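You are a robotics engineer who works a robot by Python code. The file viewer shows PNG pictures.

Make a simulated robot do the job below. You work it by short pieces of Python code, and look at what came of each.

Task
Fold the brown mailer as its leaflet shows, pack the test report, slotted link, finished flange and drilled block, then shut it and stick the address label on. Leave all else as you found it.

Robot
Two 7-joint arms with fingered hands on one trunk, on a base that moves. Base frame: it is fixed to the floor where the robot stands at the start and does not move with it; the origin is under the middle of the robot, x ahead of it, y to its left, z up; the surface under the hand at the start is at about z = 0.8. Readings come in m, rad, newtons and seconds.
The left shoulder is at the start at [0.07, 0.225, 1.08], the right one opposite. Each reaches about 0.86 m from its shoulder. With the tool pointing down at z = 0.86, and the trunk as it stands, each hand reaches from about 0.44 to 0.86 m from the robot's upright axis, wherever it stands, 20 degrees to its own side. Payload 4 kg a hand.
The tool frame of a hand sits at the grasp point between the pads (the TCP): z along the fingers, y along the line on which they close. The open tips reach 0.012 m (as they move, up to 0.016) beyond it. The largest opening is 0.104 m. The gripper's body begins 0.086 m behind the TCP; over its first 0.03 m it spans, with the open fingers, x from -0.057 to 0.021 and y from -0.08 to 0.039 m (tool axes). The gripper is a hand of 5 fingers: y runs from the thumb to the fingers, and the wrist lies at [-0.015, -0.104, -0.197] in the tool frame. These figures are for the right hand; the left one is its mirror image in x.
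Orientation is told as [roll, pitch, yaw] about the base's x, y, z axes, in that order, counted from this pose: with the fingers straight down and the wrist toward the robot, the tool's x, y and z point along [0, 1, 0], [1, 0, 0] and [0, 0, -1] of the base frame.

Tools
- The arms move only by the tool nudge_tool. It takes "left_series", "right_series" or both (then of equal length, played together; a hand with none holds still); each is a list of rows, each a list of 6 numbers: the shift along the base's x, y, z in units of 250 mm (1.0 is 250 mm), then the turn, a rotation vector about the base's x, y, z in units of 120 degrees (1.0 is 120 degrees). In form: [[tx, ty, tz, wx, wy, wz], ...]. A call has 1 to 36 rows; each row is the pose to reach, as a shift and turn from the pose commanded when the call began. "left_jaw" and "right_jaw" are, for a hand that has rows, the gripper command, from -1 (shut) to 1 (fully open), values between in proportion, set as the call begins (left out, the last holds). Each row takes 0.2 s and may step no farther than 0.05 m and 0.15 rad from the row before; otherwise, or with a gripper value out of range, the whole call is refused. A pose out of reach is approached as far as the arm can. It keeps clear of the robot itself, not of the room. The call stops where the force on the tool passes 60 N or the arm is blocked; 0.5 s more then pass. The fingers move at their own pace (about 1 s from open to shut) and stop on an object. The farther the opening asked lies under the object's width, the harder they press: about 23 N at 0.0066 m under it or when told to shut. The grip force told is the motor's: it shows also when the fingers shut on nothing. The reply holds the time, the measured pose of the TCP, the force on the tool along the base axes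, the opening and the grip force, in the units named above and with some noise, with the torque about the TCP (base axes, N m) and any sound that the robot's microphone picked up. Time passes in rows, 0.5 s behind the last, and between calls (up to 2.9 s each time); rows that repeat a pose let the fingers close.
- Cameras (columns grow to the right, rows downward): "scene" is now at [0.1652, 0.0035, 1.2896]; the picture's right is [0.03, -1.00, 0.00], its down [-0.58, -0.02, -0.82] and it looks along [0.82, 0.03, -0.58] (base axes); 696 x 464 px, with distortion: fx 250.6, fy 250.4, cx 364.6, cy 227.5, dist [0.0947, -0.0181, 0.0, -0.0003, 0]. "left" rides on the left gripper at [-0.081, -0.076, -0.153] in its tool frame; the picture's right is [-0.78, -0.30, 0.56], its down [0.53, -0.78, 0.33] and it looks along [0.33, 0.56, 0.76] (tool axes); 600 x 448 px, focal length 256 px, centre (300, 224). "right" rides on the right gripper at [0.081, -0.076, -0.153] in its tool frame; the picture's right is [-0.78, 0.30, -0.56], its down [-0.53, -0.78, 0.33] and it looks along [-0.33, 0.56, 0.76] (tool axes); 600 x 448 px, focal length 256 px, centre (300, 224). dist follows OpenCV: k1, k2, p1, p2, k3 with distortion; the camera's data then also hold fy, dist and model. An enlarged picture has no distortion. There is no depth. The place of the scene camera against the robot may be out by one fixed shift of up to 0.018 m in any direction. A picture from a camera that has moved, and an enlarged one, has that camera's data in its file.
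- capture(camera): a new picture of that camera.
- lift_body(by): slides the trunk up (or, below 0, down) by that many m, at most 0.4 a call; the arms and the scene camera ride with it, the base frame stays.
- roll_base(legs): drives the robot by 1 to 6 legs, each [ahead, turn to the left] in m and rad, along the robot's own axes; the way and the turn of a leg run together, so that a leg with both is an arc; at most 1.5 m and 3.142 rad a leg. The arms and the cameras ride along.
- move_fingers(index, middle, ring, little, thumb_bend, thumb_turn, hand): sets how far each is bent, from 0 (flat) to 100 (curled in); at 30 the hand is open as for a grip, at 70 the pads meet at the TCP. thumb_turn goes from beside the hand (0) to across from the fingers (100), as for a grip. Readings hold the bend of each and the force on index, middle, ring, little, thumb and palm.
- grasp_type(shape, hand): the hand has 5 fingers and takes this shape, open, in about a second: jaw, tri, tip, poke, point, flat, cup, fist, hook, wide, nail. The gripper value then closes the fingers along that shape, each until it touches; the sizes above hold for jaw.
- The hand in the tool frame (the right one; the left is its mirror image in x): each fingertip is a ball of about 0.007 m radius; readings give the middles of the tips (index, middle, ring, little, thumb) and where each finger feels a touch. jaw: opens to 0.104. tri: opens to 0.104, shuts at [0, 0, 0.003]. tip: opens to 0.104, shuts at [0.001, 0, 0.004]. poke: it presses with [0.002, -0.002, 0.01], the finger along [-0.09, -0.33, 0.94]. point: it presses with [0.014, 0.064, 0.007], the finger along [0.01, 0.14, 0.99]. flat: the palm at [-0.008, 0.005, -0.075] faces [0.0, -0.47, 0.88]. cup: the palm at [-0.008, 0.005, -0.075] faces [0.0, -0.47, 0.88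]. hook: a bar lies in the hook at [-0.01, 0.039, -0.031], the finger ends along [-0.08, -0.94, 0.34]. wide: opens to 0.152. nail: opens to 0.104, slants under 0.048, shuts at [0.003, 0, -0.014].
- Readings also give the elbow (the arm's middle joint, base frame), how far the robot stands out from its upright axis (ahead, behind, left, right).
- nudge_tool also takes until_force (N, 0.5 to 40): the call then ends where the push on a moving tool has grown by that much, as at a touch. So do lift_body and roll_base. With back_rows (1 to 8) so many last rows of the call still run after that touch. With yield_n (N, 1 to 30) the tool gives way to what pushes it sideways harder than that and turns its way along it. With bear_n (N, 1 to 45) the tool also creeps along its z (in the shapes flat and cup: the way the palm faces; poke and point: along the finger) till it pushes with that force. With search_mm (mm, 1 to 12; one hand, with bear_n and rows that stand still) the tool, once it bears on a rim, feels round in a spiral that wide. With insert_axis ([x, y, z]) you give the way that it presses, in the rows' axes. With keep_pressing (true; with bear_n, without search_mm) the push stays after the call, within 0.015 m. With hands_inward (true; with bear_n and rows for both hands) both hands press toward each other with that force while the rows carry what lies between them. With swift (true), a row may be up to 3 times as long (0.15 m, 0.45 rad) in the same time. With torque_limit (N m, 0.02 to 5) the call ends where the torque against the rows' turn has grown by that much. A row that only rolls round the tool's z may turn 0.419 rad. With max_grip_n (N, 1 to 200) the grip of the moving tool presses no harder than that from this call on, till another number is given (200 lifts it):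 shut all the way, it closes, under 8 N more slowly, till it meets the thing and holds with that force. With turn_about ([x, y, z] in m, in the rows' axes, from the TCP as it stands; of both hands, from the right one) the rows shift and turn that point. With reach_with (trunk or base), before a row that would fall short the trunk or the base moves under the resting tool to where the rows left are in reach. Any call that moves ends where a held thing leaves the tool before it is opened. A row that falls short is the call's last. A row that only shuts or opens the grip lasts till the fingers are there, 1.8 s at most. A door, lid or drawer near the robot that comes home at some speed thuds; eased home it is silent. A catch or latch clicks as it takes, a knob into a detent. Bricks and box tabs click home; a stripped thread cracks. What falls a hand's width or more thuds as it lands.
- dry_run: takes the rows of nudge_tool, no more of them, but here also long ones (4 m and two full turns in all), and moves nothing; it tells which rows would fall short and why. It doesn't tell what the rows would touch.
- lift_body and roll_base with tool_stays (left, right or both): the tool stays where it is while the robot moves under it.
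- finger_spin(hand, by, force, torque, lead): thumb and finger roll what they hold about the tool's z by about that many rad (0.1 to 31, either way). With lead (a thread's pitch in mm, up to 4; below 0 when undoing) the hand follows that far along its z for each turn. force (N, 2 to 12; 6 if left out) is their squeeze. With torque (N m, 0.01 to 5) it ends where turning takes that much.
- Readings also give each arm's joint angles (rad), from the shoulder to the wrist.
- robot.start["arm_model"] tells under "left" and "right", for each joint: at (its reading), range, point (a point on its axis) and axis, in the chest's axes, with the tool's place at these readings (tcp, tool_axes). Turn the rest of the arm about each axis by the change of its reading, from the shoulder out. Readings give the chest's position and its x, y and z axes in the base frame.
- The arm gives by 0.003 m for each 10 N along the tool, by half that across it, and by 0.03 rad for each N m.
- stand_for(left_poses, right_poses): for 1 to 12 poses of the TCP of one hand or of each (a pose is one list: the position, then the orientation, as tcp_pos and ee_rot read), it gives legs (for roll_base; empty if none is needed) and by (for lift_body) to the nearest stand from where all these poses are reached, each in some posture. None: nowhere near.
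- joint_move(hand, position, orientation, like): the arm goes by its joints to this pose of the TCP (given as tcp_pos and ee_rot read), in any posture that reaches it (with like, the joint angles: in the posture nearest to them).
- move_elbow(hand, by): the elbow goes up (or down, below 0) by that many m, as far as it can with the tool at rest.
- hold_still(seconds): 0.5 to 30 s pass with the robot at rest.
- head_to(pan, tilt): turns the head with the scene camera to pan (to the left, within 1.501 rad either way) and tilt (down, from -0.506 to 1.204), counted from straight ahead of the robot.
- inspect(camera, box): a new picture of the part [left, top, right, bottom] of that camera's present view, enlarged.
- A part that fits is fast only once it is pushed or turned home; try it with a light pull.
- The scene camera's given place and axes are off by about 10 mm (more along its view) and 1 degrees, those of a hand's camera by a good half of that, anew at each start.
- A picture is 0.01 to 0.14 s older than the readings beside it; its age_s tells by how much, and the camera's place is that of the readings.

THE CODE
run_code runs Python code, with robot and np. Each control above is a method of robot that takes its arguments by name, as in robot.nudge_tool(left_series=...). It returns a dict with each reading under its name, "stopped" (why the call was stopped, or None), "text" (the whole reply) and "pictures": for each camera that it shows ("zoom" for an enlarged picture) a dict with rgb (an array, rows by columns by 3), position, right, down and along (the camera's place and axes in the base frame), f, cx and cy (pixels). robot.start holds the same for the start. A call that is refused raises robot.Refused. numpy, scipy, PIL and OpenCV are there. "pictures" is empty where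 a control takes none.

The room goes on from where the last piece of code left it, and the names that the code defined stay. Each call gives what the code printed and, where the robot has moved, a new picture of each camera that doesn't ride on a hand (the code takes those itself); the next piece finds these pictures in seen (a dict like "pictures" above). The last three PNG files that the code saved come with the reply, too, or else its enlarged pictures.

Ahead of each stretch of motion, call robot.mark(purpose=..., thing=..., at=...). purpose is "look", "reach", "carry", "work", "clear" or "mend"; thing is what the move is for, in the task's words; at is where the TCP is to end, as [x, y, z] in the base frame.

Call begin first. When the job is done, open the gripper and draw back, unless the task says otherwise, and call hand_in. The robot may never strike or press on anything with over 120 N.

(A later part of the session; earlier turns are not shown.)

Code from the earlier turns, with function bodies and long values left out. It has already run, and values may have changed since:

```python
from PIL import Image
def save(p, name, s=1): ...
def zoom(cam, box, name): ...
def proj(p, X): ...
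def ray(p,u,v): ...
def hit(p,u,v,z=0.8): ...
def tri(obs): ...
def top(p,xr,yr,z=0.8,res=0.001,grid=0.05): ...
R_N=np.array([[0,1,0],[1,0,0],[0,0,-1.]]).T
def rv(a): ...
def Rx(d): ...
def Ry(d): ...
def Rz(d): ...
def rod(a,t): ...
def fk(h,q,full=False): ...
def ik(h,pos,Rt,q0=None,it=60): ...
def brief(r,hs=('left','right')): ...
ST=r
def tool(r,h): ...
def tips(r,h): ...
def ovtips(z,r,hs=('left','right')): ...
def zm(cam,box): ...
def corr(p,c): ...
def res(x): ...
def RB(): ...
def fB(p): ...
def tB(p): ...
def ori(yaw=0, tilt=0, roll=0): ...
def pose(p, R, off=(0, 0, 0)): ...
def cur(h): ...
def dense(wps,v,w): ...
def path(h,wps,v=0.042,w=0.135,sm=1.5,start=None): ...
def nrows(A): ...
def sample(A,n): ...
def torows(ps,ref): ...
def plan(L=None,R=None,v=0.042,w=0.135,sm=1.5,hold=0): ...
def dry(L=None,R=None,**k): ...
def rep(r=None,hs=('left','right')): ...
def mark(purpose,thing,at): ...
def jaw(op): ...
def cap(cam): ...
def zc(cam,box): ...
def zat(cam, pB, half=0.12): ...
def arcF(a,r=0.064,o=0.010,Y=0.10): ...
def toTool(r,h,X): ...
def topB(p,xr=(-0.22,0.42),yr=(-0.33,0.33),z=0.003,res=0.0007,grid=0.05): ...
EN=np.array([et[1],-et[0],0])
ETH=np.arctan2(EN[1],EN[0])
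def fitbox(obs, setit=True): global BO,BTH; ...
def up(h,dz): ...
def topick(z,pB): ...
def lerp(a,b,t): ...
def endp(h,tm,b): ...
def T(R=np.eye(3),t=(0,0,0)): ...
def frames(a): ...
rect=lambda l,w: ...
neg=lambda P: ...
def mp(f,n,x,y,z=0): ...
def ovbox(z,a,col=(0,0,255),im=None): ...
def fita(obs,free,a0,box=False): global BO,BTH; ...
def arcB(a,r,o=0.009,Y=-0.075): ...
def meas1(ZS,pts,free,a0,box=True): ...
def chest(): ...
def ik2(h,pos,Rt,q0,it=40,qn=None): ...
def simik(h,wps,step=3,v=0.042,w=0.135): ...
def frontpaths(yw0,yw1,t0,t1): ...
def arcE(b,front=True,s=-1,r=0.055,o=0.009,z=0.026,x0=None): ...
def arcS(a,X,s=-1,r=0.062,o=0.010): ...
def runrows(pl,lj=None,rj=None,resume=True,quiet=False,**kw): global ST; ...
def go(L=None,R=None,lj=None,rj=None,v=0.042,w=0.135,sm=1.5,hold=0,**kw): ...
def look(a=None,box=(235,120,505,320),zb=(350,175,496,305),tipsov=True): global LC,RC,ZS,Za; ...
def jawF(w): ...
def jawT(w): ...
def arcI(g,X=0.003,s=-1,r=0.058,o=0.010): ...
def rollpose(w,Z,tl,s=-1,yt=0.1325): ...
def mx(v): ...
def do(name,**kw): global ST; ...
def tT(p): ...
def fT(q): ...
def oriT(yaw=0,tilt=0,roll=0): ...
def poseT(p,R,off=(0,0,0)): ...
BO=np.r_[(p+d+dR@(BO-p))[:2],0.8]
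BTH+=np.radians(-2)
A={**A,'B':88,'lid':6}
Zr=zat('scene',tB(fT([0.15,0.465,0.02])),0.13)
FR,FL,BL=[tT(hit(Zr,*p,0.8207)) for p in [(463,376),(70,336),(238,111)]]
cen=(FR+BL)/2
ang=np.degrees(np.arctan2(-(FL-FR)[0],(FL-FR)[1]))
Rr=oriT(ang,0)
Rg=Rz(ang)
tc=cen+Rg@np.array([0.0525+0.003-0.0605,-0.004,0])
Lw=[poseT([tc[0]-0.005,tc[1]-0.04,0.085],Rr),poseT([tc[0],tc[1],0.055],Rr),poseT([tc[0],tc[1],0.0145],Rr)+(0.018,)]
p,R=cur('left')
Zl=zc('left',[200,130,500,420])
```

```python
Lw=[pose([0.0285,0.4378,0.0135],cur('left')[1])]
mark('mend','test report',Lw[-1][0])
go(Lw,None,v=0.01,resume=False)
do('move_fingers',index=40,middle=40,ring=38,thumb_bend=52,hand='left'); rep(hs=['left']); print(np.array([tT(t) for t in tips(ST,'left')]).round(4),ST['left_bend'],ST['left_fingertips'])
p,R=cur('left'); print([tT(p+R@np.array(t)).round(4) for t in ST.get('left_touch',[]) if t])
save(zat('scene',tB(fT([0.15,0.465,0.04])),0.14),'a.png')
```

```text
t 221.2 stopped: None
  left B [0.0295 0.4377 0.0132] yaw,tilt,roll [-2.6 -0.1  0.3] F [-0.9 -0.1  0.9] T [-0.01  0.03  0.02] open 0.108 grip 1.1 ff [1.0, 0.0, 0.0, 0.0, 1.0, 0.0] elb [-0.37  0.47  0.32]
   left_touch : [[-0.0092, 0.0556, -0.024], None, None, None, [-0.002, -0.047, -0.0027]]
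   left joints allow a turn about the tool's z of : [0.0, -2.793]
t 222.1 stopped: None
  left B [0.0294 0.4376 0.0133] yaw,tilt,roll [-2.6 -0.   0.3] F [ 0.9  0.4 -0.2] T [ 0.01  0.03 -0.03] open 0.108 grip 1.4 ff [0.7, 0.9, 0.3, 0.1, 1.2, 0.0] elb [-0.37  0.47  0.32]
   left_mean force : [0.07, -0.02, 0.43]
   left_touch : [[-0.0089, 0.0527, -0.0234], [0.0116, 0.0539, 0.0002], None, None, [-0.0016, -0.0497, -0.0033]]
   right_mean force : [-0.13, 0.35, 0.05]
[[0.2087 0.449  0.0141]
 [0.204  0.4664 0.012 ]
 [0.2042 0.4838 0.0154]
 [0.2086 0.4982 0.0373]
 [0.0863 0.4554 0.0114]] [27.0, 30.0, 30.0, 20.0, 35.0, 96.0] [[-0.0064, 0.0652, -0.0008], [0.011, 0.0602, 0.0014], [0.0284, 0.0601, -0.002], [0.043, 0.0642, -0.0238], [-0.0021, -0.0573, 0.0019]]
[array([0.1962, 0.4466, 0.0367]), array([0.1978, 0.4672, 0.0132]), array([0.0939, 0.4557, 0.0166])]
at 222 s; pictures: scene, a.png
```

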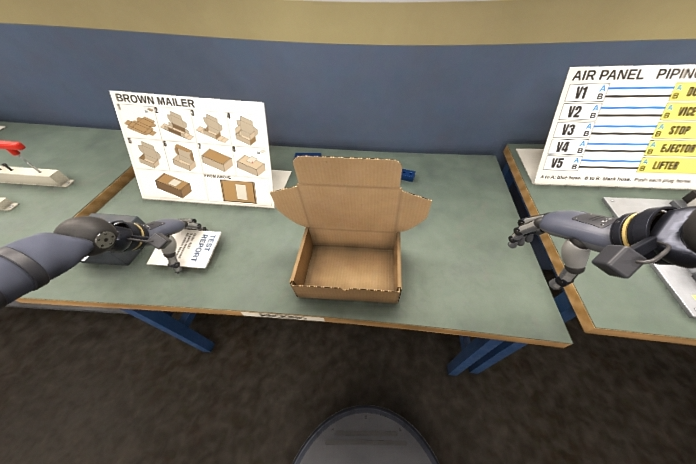

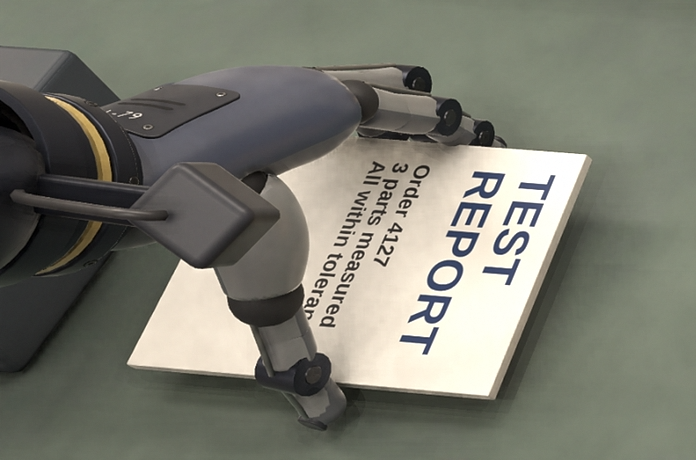

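```python
do('move_fingers',index=19,middle=19,ring=19,thumb_bend=30,hand='left'); print(ST['left_fingertips'],ST['left_finger forces'])
p,R=cur('left')
go([(p+EN*0.018,R)],None,v=0.008,resume=False); print(np.array([tT(t) for t in tips(ST,'left')]).round(4))
save(zat('scene',tB(fT([0.15,0.465,0.04])),0.14),'a.png')
do('grasp_type',shape='jaw',hand='left'); rep(hs=['left']); print(ST['left_fingertips'])
p,R=cur('left'); print([tT(p+R@np.array(t)).round(4) for t in ST.get('left_touch',[]) if t])
save(zat('scene',tB(fT([0.15,0.465,0.04])),0.14),'b.png')
```

```text
[[-0.0073, 0.072, -0.005], [0.0114, 0.0679, -0.0001], [0.029, 0.069, -0.0043], [0.0431, 0.0627, -0.023], [-0.0014, -0.0612, 0.0016]] [0.0, 0.0, 0.0, 0.1, 0.0, 0.0]
t 224.8 stopped: None
  left B [0.0472 0.4366 0.0134] yaw,tilt,roll [-2.6 -0.   0.2] F [ 0.1 -0.3 -0.1] T [ 0.02 -0.01  0.01] open 0.109 grip 0.4 ff [0.2, 0.0, 0.0, 0.1, 0.4, 0.0] elb [-0.35  0.46  0.31]
   left_touch : [None, None, None, None, [-0.0014, -0.0485, -0.007]]
   left joints allow a turn about the tool's z of : [1.222, -2.618]
[[0.2275 0.4479 0.0153]
 [0.2296 0.466  0.0139]
 [0.2321 0.4835 0.0178]
 [0.2263 0.4972 0.0374]
 [0.1033 0.4556 0.0115]]
t 225.7 stopped: None
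  left B [0.0475 0.4368 0.0143] yaw,tilt,roll [-2.6  0.1  0.3] F [0.4 0.  1.3] T [ 0.02 -0.04 -0.02] open 0.0987 grip 0.1 ff [2.4, 0.0, 0.0, 0.1, 1.3, 0.0] elb [-0.35  0.46  0.31]
   left_touch : [[-0.0067, 0.0533, -0.0072], None, None, None, [0.0002, -0.0515, -0.0074]]
[[-0.0061, 0.0612, 0.0015], [0.0114, 0.0589, 0.004], [0.0279, 0.0597, -0.0001], [0.0431, 0.0578, -0.0193], [0.0006, -0.062, 0.0008]]
[array([0.2149, 0.4486, 0.0216]), array([0.1103, 0.4573, 0.0216])]
at 226 s; pictures: scene, a.png, b.png
```

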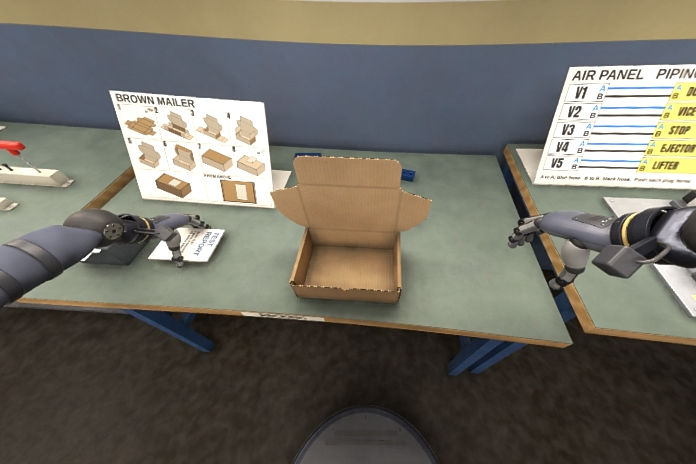

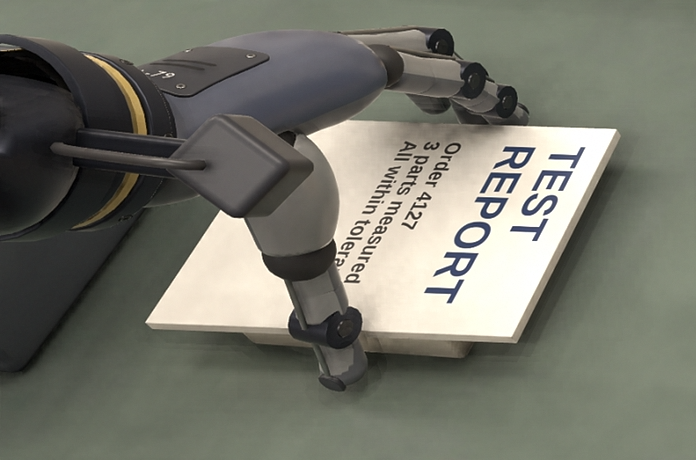

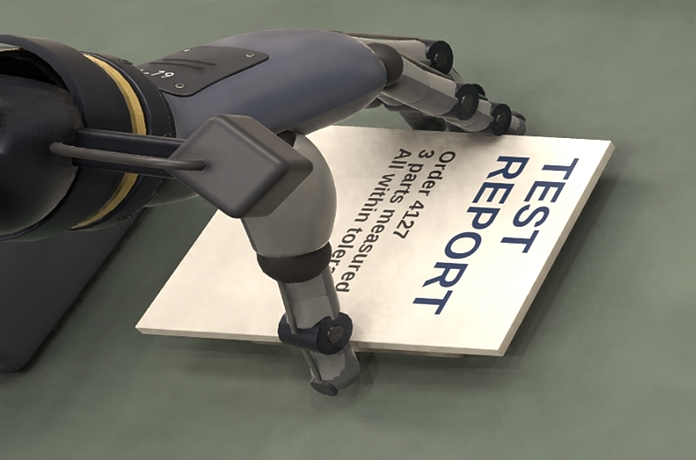

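```python
p,R=cur('left')
go([(p,R)],None,lj=-1,max_grip_n=6,resume=False); print(ST['left_fingertips'])
ff=ST['left_finger forces']
if ff[4]>2.5:
    mark('carry','test report',fB([0.004,0,0.016]))
    p,R=cur('left')
    go([(p+[0,0,0.02],R)],None,v=0.008,resume=False); print(ST['left_fingertips'])
save(zat('scene',tB(fT([0.15,0.465,0.04])),0.14),'b.png')
Zl=zc('left',[200,130,500,420]); Image.fromarray(ovtips(Zl,ST,['left'])).save('c.png')
```

```text
t 226.6 stopped: None
  left B [0.0464 0.4379 0.0144] yaw,tilt,roll [-2.6  0.1  0.2] F [-1.5  0.   2.6] T [-0.02  0.07  0.  ] open 0.0976 grip 5.4 ff [5.3, 1.9, 2.0, 0.0, 10.2, 0.0] elb [-0.35  0.46  0.31]
   left_mean force : [0.17, -0.17, 2.84]
   left_touch : [[-0.0078, 0.0534, -0.0059], [0.0105, 0.0523, -0.001], [0.0274, 0.0512, 0.0002], None, [-0.0011, -0.0516, -0.0063]]
   right_mean force : [-0.02, 0.13, 0.12]
   left joints allow a turn about the tool's z of : [1.222, -2.618]
[[-0.0066, 0.0611, 0.0021], [0.0114, 0.0557, 0.0036], [0.0281, 0.0565, -0.0008], [0.0429, 0.0514, -0.0161], [-0.0006, -0.0605, 0.0012]]
t 228.1 stopped: None
  left B [0.0474 0.4375 0.0345] yaw,tilt,roll [-2.6 -0.   0.3] F [-0.   0.7 -0.8] T [-0.02 -0.05  0.02] open 0.0972 grip 6.2 ff [6.0, 2.1, 1.6, 0.0, 9.4, 0.0] elb [-0.36  0.47  0.32]
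   left_touch : [[-0.007, 0.053, -0.0051], [0.0114, 0.0516, -0.0007], [0.027, 0.0508, -0.0013], None, [-0.0002, -0.0534, -0.0058]]
   left joints allow a turn about the tool's z of : [1.222, -2.618]
[[-0.0069, 0.0607, 0.0019], [0.0114, 0.0557, 0.0036], [0.0281, 0.0565, -0.0008], [0.0429, 0.0514, -0.0161], [-0.0006, -0.0605, 0.0012]]
at 228 s; pictures: scene, b.png, c.png
```

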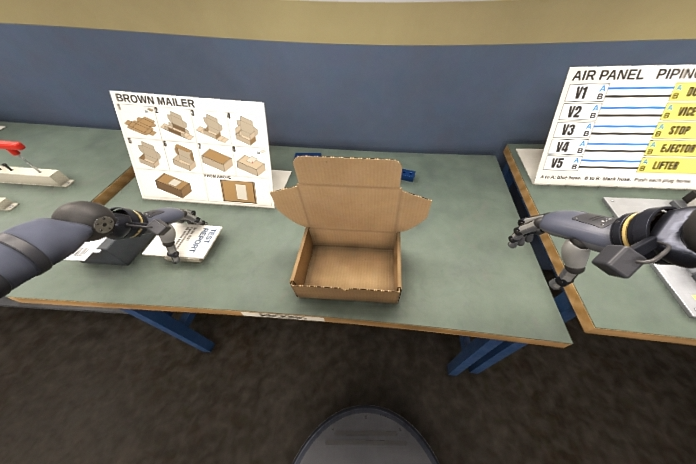

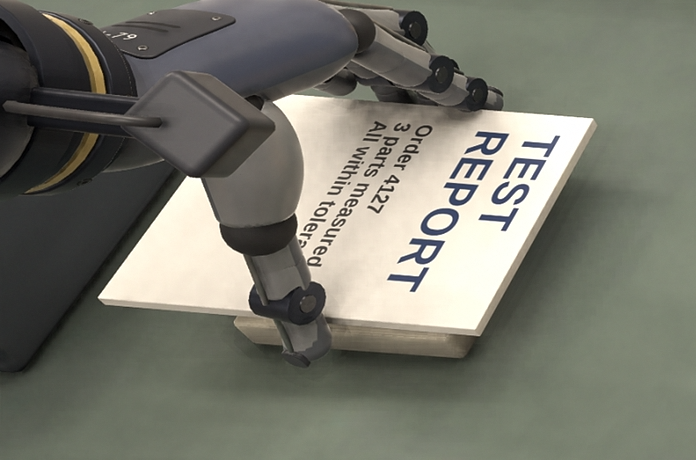

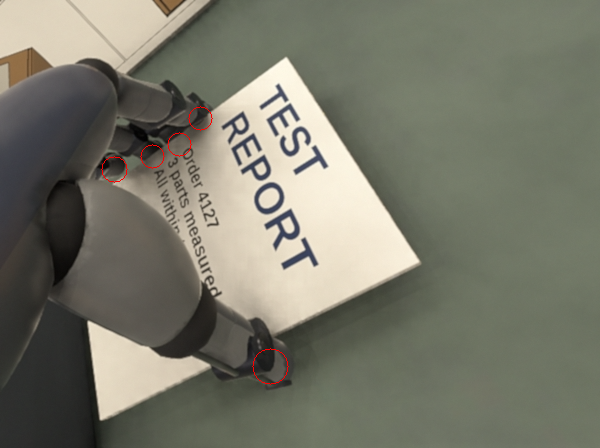

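```python
print(BO,BTH,A)
p=cap('scene'); save(p,'a.png')
l=cap('left'); save(l,'b.png')
r=cap('right'); save(r,'c.png')
```

```text
[ 0.64151696 -0.32669343  0.8       ] 0.22659379457710113 {'B': 88, 'lid': 6, 'F': 85.7, 'eFR': 90, 'eBR': 90, 'dR': 3, 'sR': 90, 'mR': 90, 'iR': 90, 'eBL': 90, 'eFL': 90, 'sL': 90, 'mL': 90, 'iL': 90}
at 228 s; pictures: a.png, b.png, c.png
```

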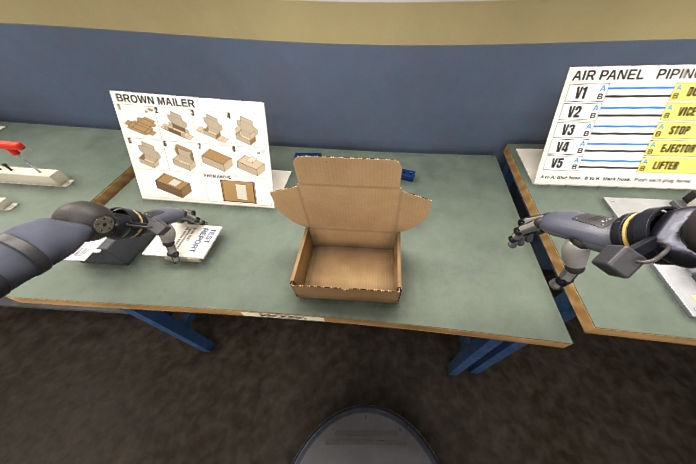

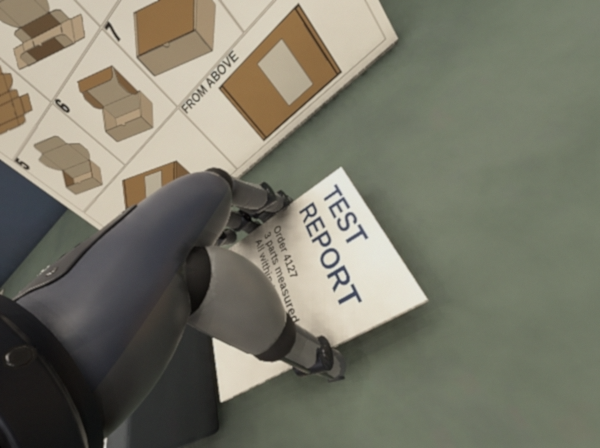

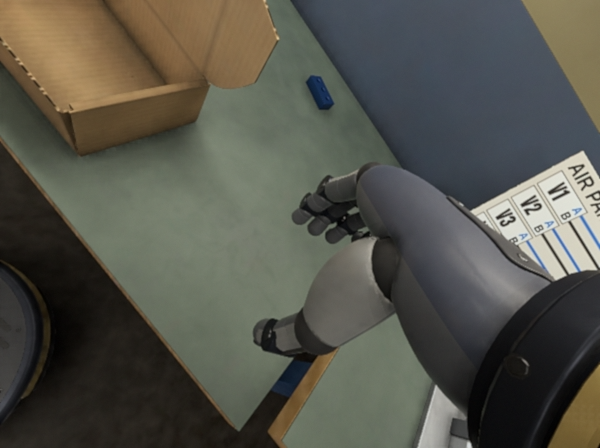

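```python
rep()
W=[pose([0.03,0.42,0.085],ori(-2)),pose([-0.01,0.33,0.125],ori(-1)),pose([-0.02,0.08,0.125],ori(0)),pose([-0.008,-0.004,0.108],ori(0))]
dry(L=W+[pose([-0.003,-0.004,0.016],ori(0))])
simik('left',W+[pose([-0.003,-0.004,0.016],ori(0))])
```

```text
t 228.1 stopped: None
  left B [0.0474 0.4375 0.0345] yaw,tilt,roll [-2.6 -0.   0.3] F [-0.   0.7 -0.8] T [-0.02 -0.05  0.02] open 0.0972 grip 6.2 ff [6.0, 2.1, 1.6, 0.0, 9.4, 0.0] elb [-0.36  0.47  0.32]
  right B [-0.0666 -0.3473  0.1921] yaw,tilt,roll [23.2 -0.9  0.3] F [-0.4 -0.3  0. ] T [-0.02  0.01 -0.01] open 0.073 grip 0.1 ff [0.1, 0.0, 0.0, 0.1, 0.1, 0.0] elb [-0.38 -0.62  0.4 ]
   left_touch : [[-0.007, 0.053, -0.0051], [0.0114, 0.0516, -0.0007], [0.027, 0.0508, -0.0013], None, [-0.0002, -0.0534, -0.0058]]
   left joints allow a turn about the tool's z of : [1.222, -2.618]
rows 16 every row is in reach
left fingertips at the last pose, as now bent (base frame): [[0.7, -0.326, 0.814], [0.691, -0.31, 0.812], [0.689, -0.293, 0.816], [0.68, -0.279, 0.832], [0.581, -0.346, 0.815]]
0 [ 0.69  1.19 -0.88  1.45  1.24 -0.74  0.1 ] 0.0 elb [-0.36  0.47  0.31] wr [-0.06  0.45  0.24]
3 [ 0.32  1.15 -0.33  1.87  0.98 -1.1   0.37] 0.0 elb [-0.4   0.46  0.28] wr [-0.1   0.37  0.31]
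6 [ 0.38  0.86 -0.35  2.12  0.68 -1.45  0.57] 0.0 elb [-0.36  0.41  0.21] wr [-0.12  0.25  0.32]
9 [ 0.6   0.64 -0.71  2.19  0.46 -1.66  0.84] 0.0001 elb [-0.29  0.36  0.19] wr [-0.12  0.13  0.32]
12 [ 0.68  0.35 -0.94  2.03  0.26 -1.73  0.96] 0.0 elb [-0.24  0.27  0.17] wr [-0.11  0.02  0.3 ]
15 [ 0.55  0.34 -0.99  1.87  0.12 -1.51  0.97] 0.0 elb [-0.27  0.26  0.14] wr [-0.11  0.01  0.21]
at 228 s; pictures: scene
```

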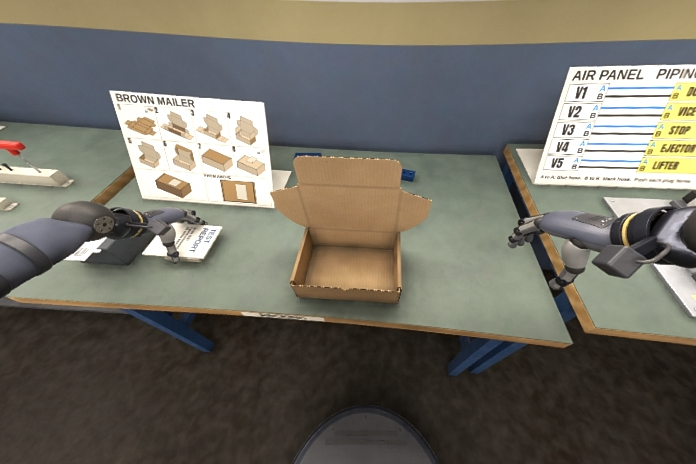

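```python
mark('carry','test report',fB([-0.003,-0.004,0.016]))
go(L=W,v=0.035,resume=False)
rep(hs=('left',))
look(A,box=(235,130,465,320),zb=(275,200,425,310))
```

```text
t 230.2 stopped: stopped in row 9 (left hand): the held thing left the tool; the commanded pose is now the measured one
  left B [-0.0131  0.2603  0.1257] yaw,tilt,roll [-1.  -0.1 -0.3] F [-0.5  0.2  0.4] T [-0.02 -0.01  0.  ] open 0.0846 grip 0.0 ff [0.1, 0.0, 0.1, 0.1, 0.0, 0.0] elb [-0.36  0.47  0.33]
   left joints allow a turn about the tool's z of : [3.491, -2.094]
   stopped in row 9 (left hand) : the held thing left the tool; the commanded pose is now the measured one
t 230.2 stopped: stopped in row 9 (left hand): the held thing left the tool; the commanded pose is now the measured one
  left B [-0.0131  0.2603  0.1257] yaw,tilt,roll [-1.  -0.1 -0.3] F [-0.5  0.2  0.4] T [-0.02 -0.01  0.  ] open 0.0846 grip 0.0 ff [0.1, 0.0, 0.1, 0.1, 0.0, 0.0] elb [-0.36  0.47  0.33]
   left joints allow a turn about the tool's z of : [3.491, -2.094]
   stopped in row 9 (left hand) : the held thing left the tool; the commanded pose is now the measured one
at 231 s; pictures: scene, a.png, b.png, c.png
```

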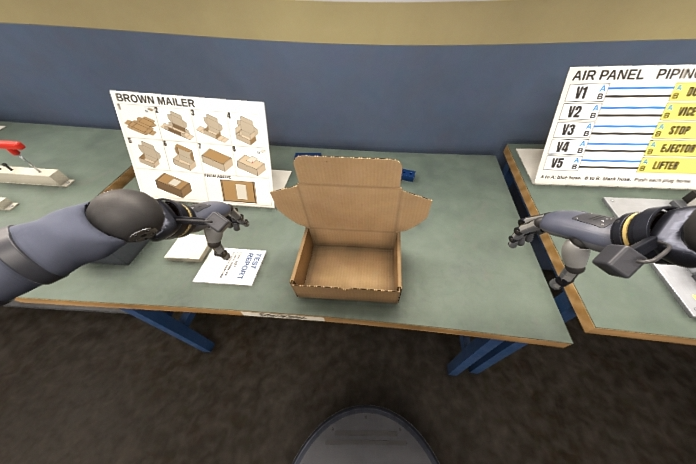

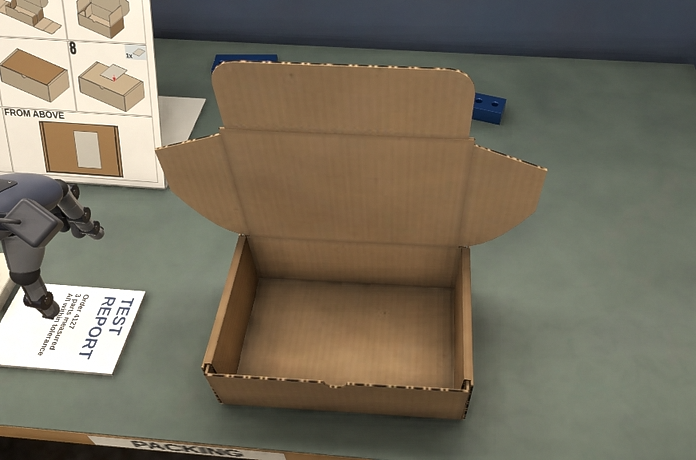

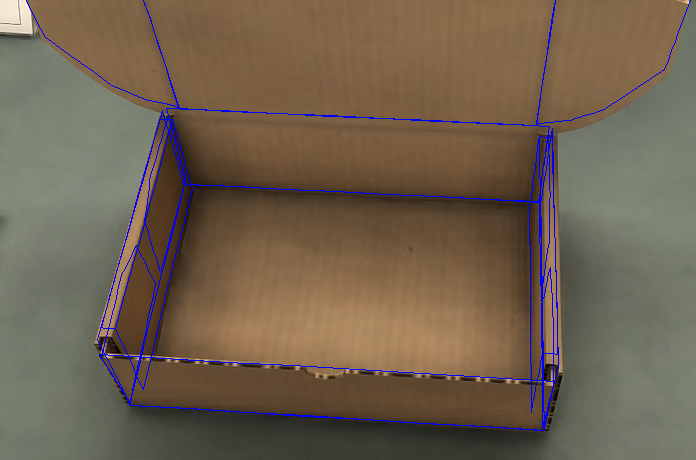

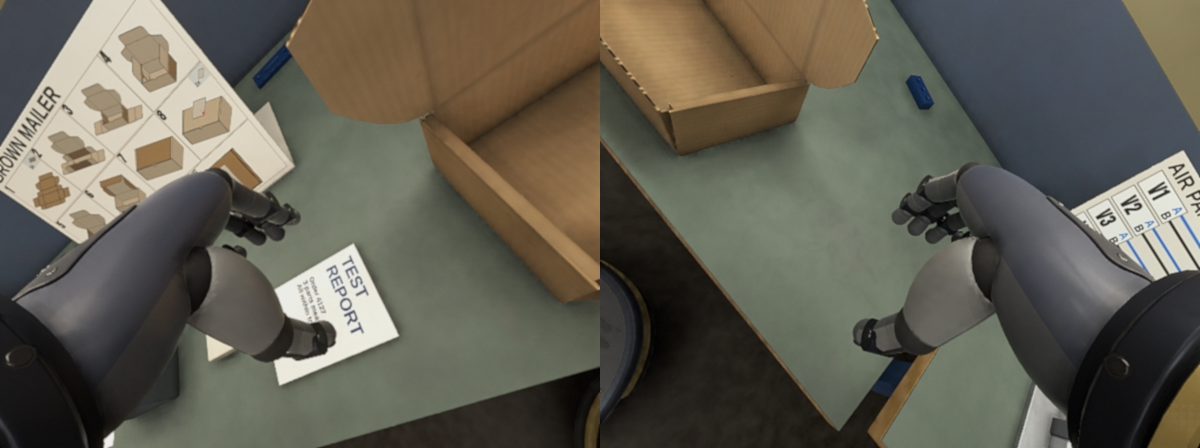

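```python
Z1=zc('scene',[170,225,290,305]); save(Z1,'a.png')
Z2=zc('left',[230,220,450,400]); save(Z2,'b.png')
Z3=zc('scene',[100,260,340,420]); save(Z3,'c.png')
for h in ['left']:
    for j in robot.start['arm_model'][h]['joints'] if isinstance(robot.start['arm_model'][h],dict) and 'joints' in robot.start['arm_model'][h] else []: print(j)
print(robot.start['arm_model']['left'])
print(ST['left_joint angles'], ST['left_fingertips'], ST['left_finger bends'] if 'left_finger bends' in ST else [k for k in ST])
```

```text
{'at': [1.02294, 0.8238, -0.45605, 2.25828, 1.02625, -2.00887, 0.87808], 'range': [[-1.15192, 2.96706], [-0.40143, 2.56563], [-2.56563, 2.56563], [0.03491, 2.51327], [-2.86234, 2.86234], [-2.00713, 2.00713], [-3.00197, 3.00197]], 'point': [[0.0698, 0.155, 0.0001], [0.0698, 0.225, 0.0001], [0.1272, 0.2976, -0.0349], [0.2761, 0.4611, -0.1047], [0.315, 0.3995, -0.0345], [0.3585, 0.2526, 0.1103], [0.3916, 0.2526, 0.0664]], 'axis': [[0.0, -1.0, 0.0], [0.5208, 0.0, 0.8537], [-0.5801, -0.7337, 0.3538], [0.333, -0.61, -0.7191], [-0.2064, 0.697, -0.6868], [-0.6146, -0.6385, -0.4633], [-0.6019, 0.0, 0.7985]], 'slides': [False, False, False, False, False, False, False], 'tcp': [0.463, 0.2376, -0.0869], 'tool_axes': [[0.0001, 1.0, 0.0001], [1.0, -0.0001, 0.0001], [0.0001, 0.0001, -1.0]], 'A': array([[ 0.        , -1.        ,  0.        ],
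       [ 0.52079054,  0.        ,  0.85368449],
       [-0.58009822, -0.73369775,  0.35379891],
       [ 0.33298438, -0.60997139, -0.71906627],
       [-0.20638925,  0.69696369, -0.68676422],
       [-0.61458086, -0.63848011, -0.46328557],
       [-0.60193435,  0.        ,  0.79854557]]), 'P': array([[ 0.0698,  0.155 ,  0.0001],
       [ 0.0698,  0.225 ,  0.0001],
       [ 0.1272,  0.2976, -0.0349],
       [ 0.2761,  0.4611, -0.1047],
       [ 0.315 ,  0.3995, -0.0345],
       [ 0.3585,  0.2526,  0.1103],
       [ 0.3916,  0.2526,  0.0664]])}
[0.909, 1.239, -1.072, 2.091, 0.866, -1.086, 0.841] [[-0.0067, 0.0483, 0.006], [0.0112, 0.0469, 0.0036], [0.0261, 0.0503, -0.0005], [0.0414, 0.0433, -0.0128], [-0.0006, -0.0455, 0.003]] ['stopped', 'text', 'time', 'left_tcp_pos', 'left_ee_rot', 'left_ft_force', 'left_ft_torque', 'left_opening', 'left_gripper_force', 'left_shape', 'left_bend', 'left_finger forces', 'left_fingertips', 'left_joint angles', 'left_elbow', 'right_tcp_pos', 'right_ee_rot', 'right_ft_force', 'right_ft_torque', 'right_opening', 'right_gripper_force', 'right_shape', 'right_bend', 'right_finger forces', 'right_fingertips', 'right_joint angles', 'right_elbow', "left joints allow a turn about the tool's z of", 'trunk travel left (down, up)', 'robot x, y, heading', 'stands out', 'chest position', 'chest axes', 'head pan, tilt', 'stopped in row 9 (left hand)', 'pictures']
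at 233 s; pictures: a.png, b.png, c.png
```

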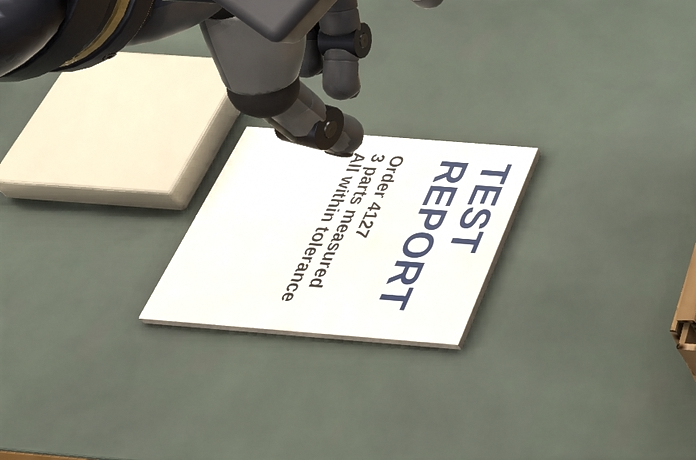

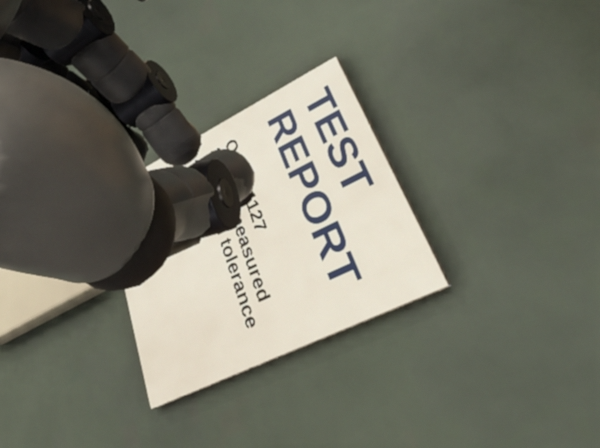

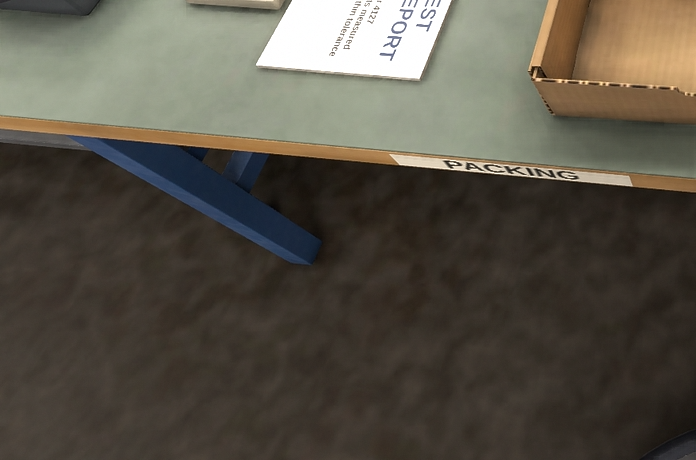

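```python
zt=0.804
cs=[hit(Z1,*uv,zt) for uv in [(139,319),(460,344),(539,148),(247,127)]]
print([tT(c).round(4) for c in cs])
cl=[hit(Z2,*uv,zt) for uv in [(152,407),(449,285),(336,57)]]
print([tT(c).round(4) for c in cl])
print('edge',[tT(hit(Z3,*uv,0.8)).round(4) for uv in [(100,124),(250,139),(392,154),(630,175)]])
print('tri',[tT(tri([(Z1,*a),(Z2,*b)])[0] if isinstance(tri([(Z1,*a),(Z2,*b)]),tuple) else tri([(Z1,*a),(Z2,*b)])).round(4) for a,b in zip([(139,319),(460,344),(539,148)],[(152,407),(449,285),(336,57)])])
print('box',tT(BO),np.degrees(BTH-ETH),'chest',tT(chest()[0]))
print(ST['left_bend'])
```

```text
[array([0.0619, 0.4085, 0.004 ]), array([0.0632, 0.2604, 0.004 ]), array([0.1681, 0.2614, 0.004 ]), array([0.1672, 0.4096, 0.004 ])]
[array([0.0611, 0.4068, 0.004 ]), array([0.0616, 0.2587, 0.004 ]), array([0.1671, 0.2598, 0.004 ])]
edge [array([-0.0002,  0.5141,  0.    ]), array([-0.0009,  0.3819,  0.    ]), array([-0.0023,  0.2601,  0.    ]), array([-0.0012,  0.0644,  0.    ])]
tri [array([0.0609, 0.4063, 0.0057]), array([0.0611, 0.2577, 0.0087]), array([0.1647, 0.2586, 0.0092])]
box [0.12668129 0.0182506  0.        ] 1.630150633914735 chest [-0.36972925 -0.06445664  0.4013    ]
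[36.0, 39.0, 36.0, 44.0, 40.0, 99.0]
at 233 s; pictures: none, as the robot has not moved
```

```python
def rz(R,a): return R@Rz(a)
Wp=[poseT([0.13,0.323,0.06],oriT(0,-8)),poseT([0.135,0.323,0.02],oriT(0,-8)),poseT([0.03,0.323,0.02],oriT(0,-8))]
for tl in (80,65):
    print('tilt',tl)
    Wq=Wp+[poseT([-0.0,0.33,0.06],oriT(0,15)),poseT([-0.05,0.334,0.03],rz(oriT(0,tl-15),8)),poseT([-0.055,0.334,0.008],rz(oriT(0,tl),10)),poseT([-0.021,0.334,0.002],rz(oriT(0,tl),10))]
    simik('left',Wq,step=2)
    dry(L=Wq)
```

```text
tilt 80
0 [ 0.76  1.2  -0.91  2.05  0.87 -1.12  0.76] 0.0 elb [-0.36  0.47  0.31] wr [-0.11  0.29  0.31]
2 [ 0.52  1.   -0.61  1.79  0.87 -1.19  0.45] 0.0 elb [-0.35  0.44  0.24] wr [-0.07  0.32  0.26]
4 [ 0.22  0.94 -0.35  1.87  0.77 -1.2   0.38] 0.0002 elb [-0.4   0.43  0.21] wr [-0.1   0.32  0.23]
6 [-0.2   0.95 -0.02  2.11  0.71 -1.14  0.39] 0.0 elb [-0.48  0.43  0.21] wr [-0.18  0.33  0.23]
8 [-0.57  0.88  0.27  2.26  0.6  -0.84  0.38] 0.0001 elb [-0.55  0.41  0.22] wr [-0.25  0.33  0.23]
10 [-0.81  0.77  0.34  2.26  0.41 -0.42  0.38] 0.0001 elb [-0.61  0.39  0.23] wr [-0.31  0.34  0.19]
12 [-0.88  0.62  0.31  2.14  0.27  0.03  0.32] 0.0001 elb [-0.65  0.35  0.22] wr [-0.35  0.34  0.13]
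14 [-0.89  0.63  0.19  1.95  0.47  0.51  0.03] 0.0 elb [-0.65  0.34  0.22] wr [-0.38  0.35  0.06]
16 [-0.76  0.78 -0.11  1.69  0.66  1.04 -0.18] 0.0 elb [-0.6   0.38  0.22] wr [-0.39  0.36 -0.01]
18 [-0.45  0.86 -0.5   1.44  0.8   1.36 -0.28] 0.0 elb [-0.54  0.4   0.19] wr [-0.36  0.36 -0.06]
19 [-0.36  0.9  -0.63  1.41  0.88  1.39 -0.32] 0.0003 elb [-0.52  0.41  0.19] wr [-0.35  0.36 -0.06]
rows 20 every row is in reach
left fingertips at the last pose, as now bent (base frame): [[0.453, -0.058, 0.85], [0.439, -0.035, 0.806], [0.437, -0.022, 0.831], [0.424, -0.011, 0.837], [0.439, -0.048, 0.805]]
tilt 65
0 [ 0.76  1.2  -0.91  2.05  0.87 -1.12  0.76] 0.0 elb [-0.36  0.47  0.31] wr [-0.11  0.29  0.31]
2 [ 0.52  1.   -0.61  1.79  0.87 -1.19  0.45] 0.0 elb [-0.35  0.44  0.24] wr [-0.07  0.32  0.26]
4 [ 0.21  0.94 -0.35  1.87  0.77 -1.2   0.38] 0.0002 elb [-0.4   0.43  0.21] wr [-0.11  0.32  0.23]
6 [-0.2   0.95 -0.02  2.11  0.71 -1.14  0.39] 0.0 elb [-0.48  0.43  0.21] wr [-0.18  0.33  0.23]
8 [-0.57  0.88  0.27  2.26  0.6  -0.84  0.38] 0.0001 elb [-0.55  0.41  0.22] wr [-0.25  0.33  0.23]
10 [-0.83  0.77  0.35  2.26  0.43 -0.39  0.36] 0.0001 elb [-0.62  0.39  0.23] wr [-0.31  0.34  0.18]
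12 [-0.93  0.65  0.31  2.12  0.33  0.09  0.26] 0.0001 elb [-0.65  0.35  0.23] wr [-0.36  0.35  0.12]
14 [-0.91  0.69  0.15  1.9   0.53  0.59 -0.04] 0.0 elb [-0.64  0.36  0.23] wr [-0.39  0.36  0.05]
16 [-0.7   0.84 -0.18  1.68  0.75  0.95 -0.24] 0.0 elb [-0.59  0.4   0.22] wr [-0.37  0.36 -0.  ]
17 [-0.62  0.92 -0.32  1.67  0.87  0.99 -0.32] 0.0 elb [-0.56  0.41  0.22] wr [-0.36  0.36 -0.01]
rows 18 every row is in reach
left fingertips at the last pose, as now bent (base frame): [[0.465, -0.056, 0.845], [0.44, -0.036, 0.805], [0.445, -0.021, 0.829], [0.433, -0.01, 0.838], [0.44, -0.048, 0.804]]
at 236 s; pictures: scene
```

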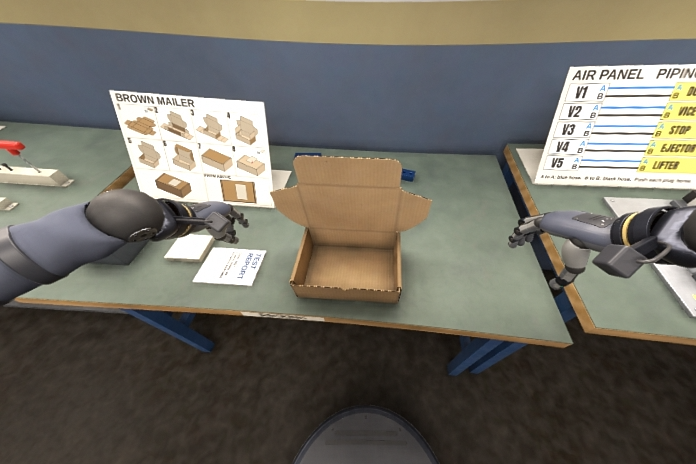

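```python
print(jawF(0.085),jawT(0.085))
TO=np.array([0.002,0.0495,0.0048])
Rp=oriT(0,-10,0)
mark('mend','test report',poseT([0.183,0.334,0.007],Rp,TO)[0])
go(L=[poseT([0.185,0.325,0.06],Rp,TO),poseT([0.184,0.334,0.014],Rp,TO)],lj=jaw(0.085),resume=False,max_grip_n=200)
print([tT(t).round(4) for t in tips(ST,'left')])
go(L=[poseT([0.183,0.334,0.002],Rp,TO)],v=0.004,until_force=2.0,resume=False)
print([tT(t).round(4) for t in tips(ST,'left')]); rep(hs=('left',))
Z1=zc('scene',[170,215,290,295]); save(Z1,'a.png'); LC=cap('left'); save(LC,'b.png')
```

```text
[-0.011   0.0495  0.004 ] [ 0.     -0.0495  0.003 ]
t 237.6 stopped: None
  left B [0.0191 0.3133 0.0264] yaw,tilt,roll [-1.5 -9.9 -0.1] F [ 0.9 -0.8 -0.1] T [-0.03  0.01  0.  ] open 0.0852 grip 0.1 ff [0.0, 0.0, 0.0, 0.0, 0.0, 0.0] elb [-0.33  0.45  0.3 ]
   left joints allow a turn about the tool's z of : [2.094, -2.967]
[array([0.1851, 0.3262, 0.0142]), array([0.1857, 0.3429, 0.0136]), array([0.186 , 0.3599, 0.0175]), array([0.1857, 0.3737, 0.032 ]), array([0.0867, 0.3317, 0.0318])]
t 239.1 stopped: stopped in row 5 (left hand): the force on the tool changed by as much as was asked; the commanded pose now lies on the row's line, as far along as the tool got
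  left B [0.0202 0.3133 0.0213] yaw,tilt,roll [-1.5 -9.8 -0.1] F [-0.2  0.   0.7] T [ 0.    0.01 -0.03] open 0.0851 grip 0.2 ff [0.0, 0.8, 0.1, 0.0, 0.0, 0.0] elb [-0.33  0.45  0.3 ]
   left_touch : [None, [0.0066, 0.05, 0.0111], None, None, None]
   left joints allow a turn about the tool's z of : [2.094, -2.967]
   stopped in row 5 (left hand) : the force on the tool changed by as much as was asked; the commanded pose now lies on the row's line, as far along as the tool got
[array([0.1862, 0.3262, 0.0092]), array([0.1856, 0.3428, 0.0093]), array([0.1872, 0.3599, 0.0125]), array([0.1868, 0.3737, 0.027 ]), array([0.0878, 0.3317, 0.0266])]
t 239.1 stopped: stopped in row 5 (left hand): the force on the tool changed by as much as was asked; the commanded pose now lies on the row's line, as far along as the tool got
  left B [0.0202 0.3133 0.0213] yaw,tilt,roll [-1.5 -9.8 -0.1] F [-0.2  0.   0.7] T [ 0.    0.01 -0.03] open 0.0851 grip 0.2 ff [0.0, 0.8, 0.1, 0.0, 0.0, 0.0] elb [-0.33  0.45  0.3 ]
   left_touch : [None, [0.0066, 0.05, 0.0111], None, None, None]
   left joints allow a turn about the tool's z of : [2.094, -2.967]
   stopped in row 5 (left hand) : the force on the tool changed by as much as was asked; the commanded pose now lies on the row's line, as far along as the tool got
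at 239 s; pictures: scene, a.png, b.png
```

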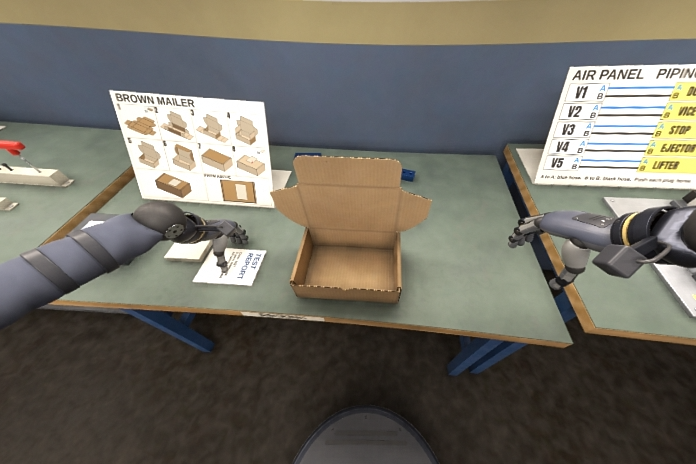

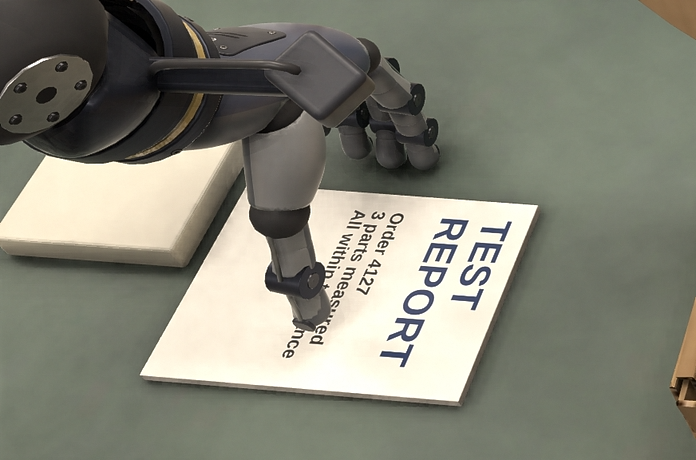

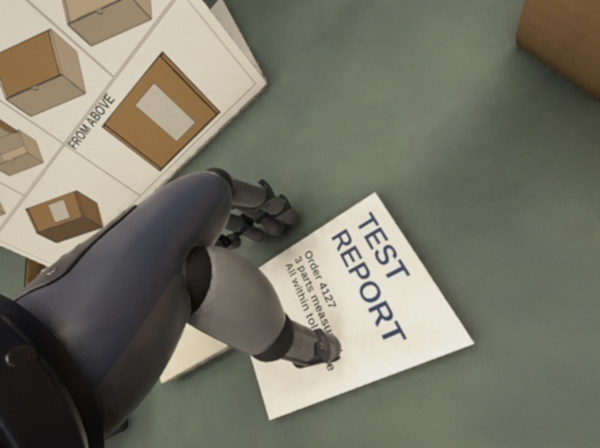

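```python
p,R=cur('left')
e=p+fT([-0.112,0,0])-fT([0,0,0])+[0,0,-0.0002]
mark('mend','test report',e)
go(L=[(e,R)],v=0.014,resume=False)
print([tT(t).round(4) for t in tips(ST,'left')]); rep(hs=('left',))
Z1=zc('scene',[150,245,285,335]); save(Z1,'a.png'); LC=cap('left'); save(LC,'b.png')
```

```text
t 241.3 stopped: None
  left B [-0.0922  0.3157  0.0204] yaw,tilt,roll [-1.5 -9.7 -0.1] F [0.3 0.5 0.5] T [-0.03 -0.07  0.01] open 0.0847 grip 0.0 ff [0.2, 1.4, 0.0, 0.1, 0.0, 0.0] elb [-0.41  0.48  0.34]
   left_touch : [None, [0.0082, 0.049, 0.0104], None, None, None]
   left joints allow a turn about the tool's z of : [3.491, -2.269]
[array([0.0739, 0.3254, 0.0084]), array([0.0742, 0.3428, 0.0082]), array([0.0748, 0.3591, 0.0117]), array([0.0744, 0.3729, 0.0262]), array([-0.0246,  0.3309,  0.0256])]
t 241.3 stopped: None
  left B [-0.0922  0.3157  0.0204] yaw,tilt,roll [-1.5 -9.7 -0.1] F [0.3 0.5 0.5] T [-0.03 -0.07  0.01] open 0.0847 grip 0.0 ff [0.2, 1.4, 0.0, 0.1, 0.0, 0.0] elb [-0.41  0.48  0.34]
   left_touch : [None, [0.0082, 0.049, 0.0104], None, None, None]
   left joints allow a turn about the tool's z of : [3.491, -2.269]
at 241 s; pictures: scene, a.png, b.png
```

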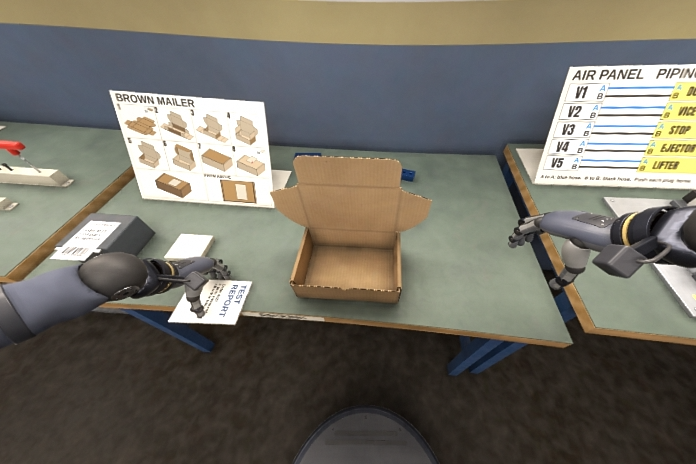

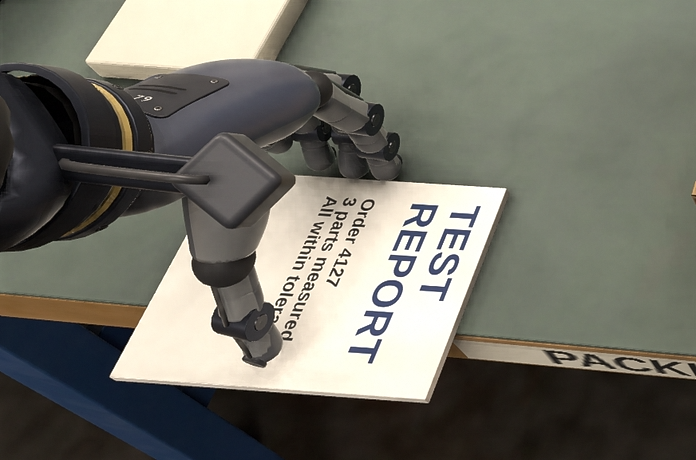

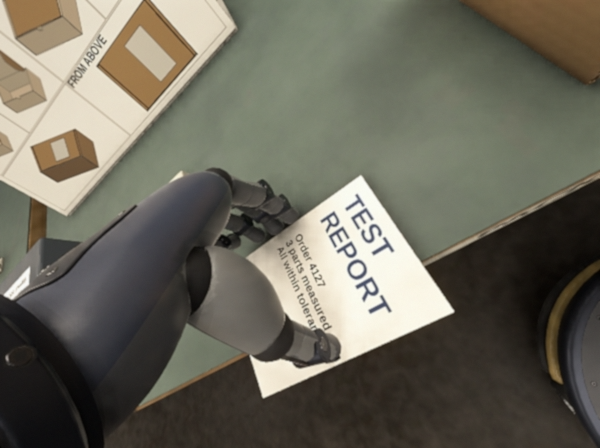

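```python
cs=[hit(Z1,*uv,0.804) for uv in [(110,376),(427,398),(506,187)]]
print([tT(c).round(4) for c in cs])
cl=[hit(LC,*uv,0.804) for uv in [(263,397),(454,311),(361,175)]]
print([tT(c).round(4) for c in cl])
print('edge',[tT(hit(Z1,*uv,0.8)).round(4) for uv in [(20,295),(140,306),(460,335),(680,353)]],[tT(hit(LC,*uv,0.8)).round(4) for uv in [(424,262),(560,188)]])
def plateR(frame,pitch,psi,tl=90,tw=10):
    # tool orientation for a plate pitched (far edge down) by pitch
    F=RB() if frame=='B' else rv([0,0,ETH])
    return F@Ry(pitch)@Rz(psi)@Ry(-tl)@R_N@Rz(tw)
for psi in (0,-20):
    print('psi',psi)
    th=56; Rpl=plateR('B',th,psi)
    tcp=np.array([0.062-0.085*np.cos(np.radians(th)),0.0,0.004+0.085*np.sin(np.radians(th))])
    Wq=[poseT([0.02,0.33,0.05],oriT(0,5)),poseT([-0.04,0.334,0.045],rz(oriT(psi/2,35),4)),poseT([-0.06,0.334,0.012],plateR('T',0,psi,72)),poseT([-0.02,0.334,0.002],plateR('T',0,psi,78)),
        poseT([-0.005,0.33,0.08],plateR('T',20,psi)),pose([-0.06,0.24,0.17],plateR('B',40,psi)),pose([-0.025,0.08,0.18],plateR('B',50,psi)),pose([-0.005,0.0,0.15],Rpl),pose(tcp,Rpl)]
    simik('left',Wq,step=3); dry(L=Wq)
```

```text
[array([-0.0349,  0.4079,  0.004 ]), array([-0.031 ,  0.2596,  0.004 ]), array([0.074 , 0.2637, 0.004 ])]
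[array([-0.0383,  0.4077,  0.004 ]), array([-0.0344,  0.2582,  0.004 ]), array([0.0715, 0.2612, 0.004 ])]
edge [array([-0.0008,  0.4763,  0.    ]), array([-0.0007,  0.4159,  0.    ]), array([-0.0002,  0.2585,  0.    ]), array([0.001 , 0.1535, 0.    ])] [array([-0.0032,  0.2575,  0.    ]), array([-0.0006,  0.1792,  0.    ])]
psi 0
0 [ 0.52  1.41 -1.01  2.07  0.81 -0.81  0.8 ] 0.0003 elb [-0.42  0.48  0.35] wr [-0.17  0.33  0.23]
3 [ 0.33  1.64 -1.13  2.25 -0.25 -0.55  1.73] 0.0 elb [-0.46  0.49  0.41] wr [-0.27  0.34  0.21]
6 [ 0.35  1.62 -1.57  2.17 -1.32 -0.96  2.46] 0.0002 elb [-0.46  0.49  0.4 ] wr [-0.36  0.35  0.14]
9 [ 0.16  1.37 -1.55  1.86 -1.69 -1.43  2.57] 0.0001 elb [-0.45  0.48  0.32] wr [-0.39  0.35  0.04]
12 [-0.02  1.13 -1.23  1.54 -1.92 -1.55  2.65] 0.0 elb [-0.46  0.45  0.24] wr [-0.35  0.36 -0.03]
15 [-0.18  1.45 -0.92  2.11 -1.6  -1.17  2.4 ] 0.0002 elb [-0.46  0.48  0.34] wr [-0.32  0.32  0.12]
18 [-0.18  1.25 -0.48  2.44 -0.71 -0.8   1.55] 0.0 elb [-0.46  0.47  0.29] wr [-0.27  0.24  0.23]
21 [ 0.24  0.71 -0.75  2.45 -0.33 -1.14  0.86] 0.0002 elb [-0.38  0.37  0.15] wr [-0.23  0.12  0.26]
24 [ 0.39  0.45 -0.98  2.19 -0.4  -1.25  0.89] 0.0 elb [-0.32  0.29  0.12] wr [-0.19  0.03  0.23]
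26 [ 0.36  0.46 -1.01  2.06 -0.48 -1.11  0.98] 0.0 elb [-0.33  0.3   0.12] wr [-0.18  0.03  0.18]
rows 27 every row is in reach
left fingertips at the last pose, as now bent (base frame): [[0.7, -0.328, 0.897], [0.699, -0.311, 0.899], [0.695, -0.295, 0.904], [0.684, -0.283, 0.916], [0.615, -0.323, 0.844]]
psi -20
0 [ 0.52  1.42 -1.02  2.07  0.81 -0.81  0.8 ] 0.0002 elb [-0.42  0.48  0.35] wr [-0.17  0.33  0.23]
3 [ 0.37  1.65 -1.17  2.22 -0.28 -0.47  1.73] 0.0001 elb [-0.46  0.49  0.41] wr [-0.26  0.35  0.21]
6 [ 0.53  1.66 -1.69  2.1  -1.57 -0.78  2.68] 0.0 elb [-0.47  0.49  0.41] wr [-0.35  0.38  0.15]
9 [ 0.39  1.44 -1.74  1.75 -1.93 -1.31  2.85] 0.0 elb [-0.44  0.48  0.34] wr [-0.37  0.41  0.05]
12 [ 0.12  1.16 -1.35  1.33 -2.17 -1.59  3.  ] 0.0002 elb [-0.44  0.45  0.25] wr [-0.34  0.43 -0.04]
15 [ 0.31  1.48 -1.4   1.86 -1.95 -1.21  2.98] 0.0001 elb [-0.44  0.49  0.35] wr [-0.3   0.4   0.09]
18 [ 0.46  1.54 -1.21  2.27 -1.35 -0.64  2.59] 0.0 elb [-0.44  0.49  0.38] wr [-0.25  0.31  0.21]
21 [ 0.35  1.08 -0.87  2.38 -0.35 -0.67  1.46] 0.0 elb [-0.39  0.45  0.25] wr [-0.22  0.19  0.24]
24 [ 0.33  0.64 -0.87  2.19 -0.2  -0.8   1.07] 0.0 elb [-0.35  0.35  0.15] wr [-0.18  0.1   0.21]
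26 [ 0.29  0.61 -0.89  2.04 -0.31 -0.66  1.14] 0.0 elb [-0.36  0.34  0.14] wr [-0.17  0.1   0.16]
rows 27 every row is in reach
left fingertips at the last pose, as now bent (base frame): [[0.697, -0.329, 0.902], [0.699, -0.313, 0.899], [0.699, -0.295, 0.899], [0.69, -0.279, 0.906], [0.617, -0.324, 0.842]]
at 241 s; pictures: scene
```

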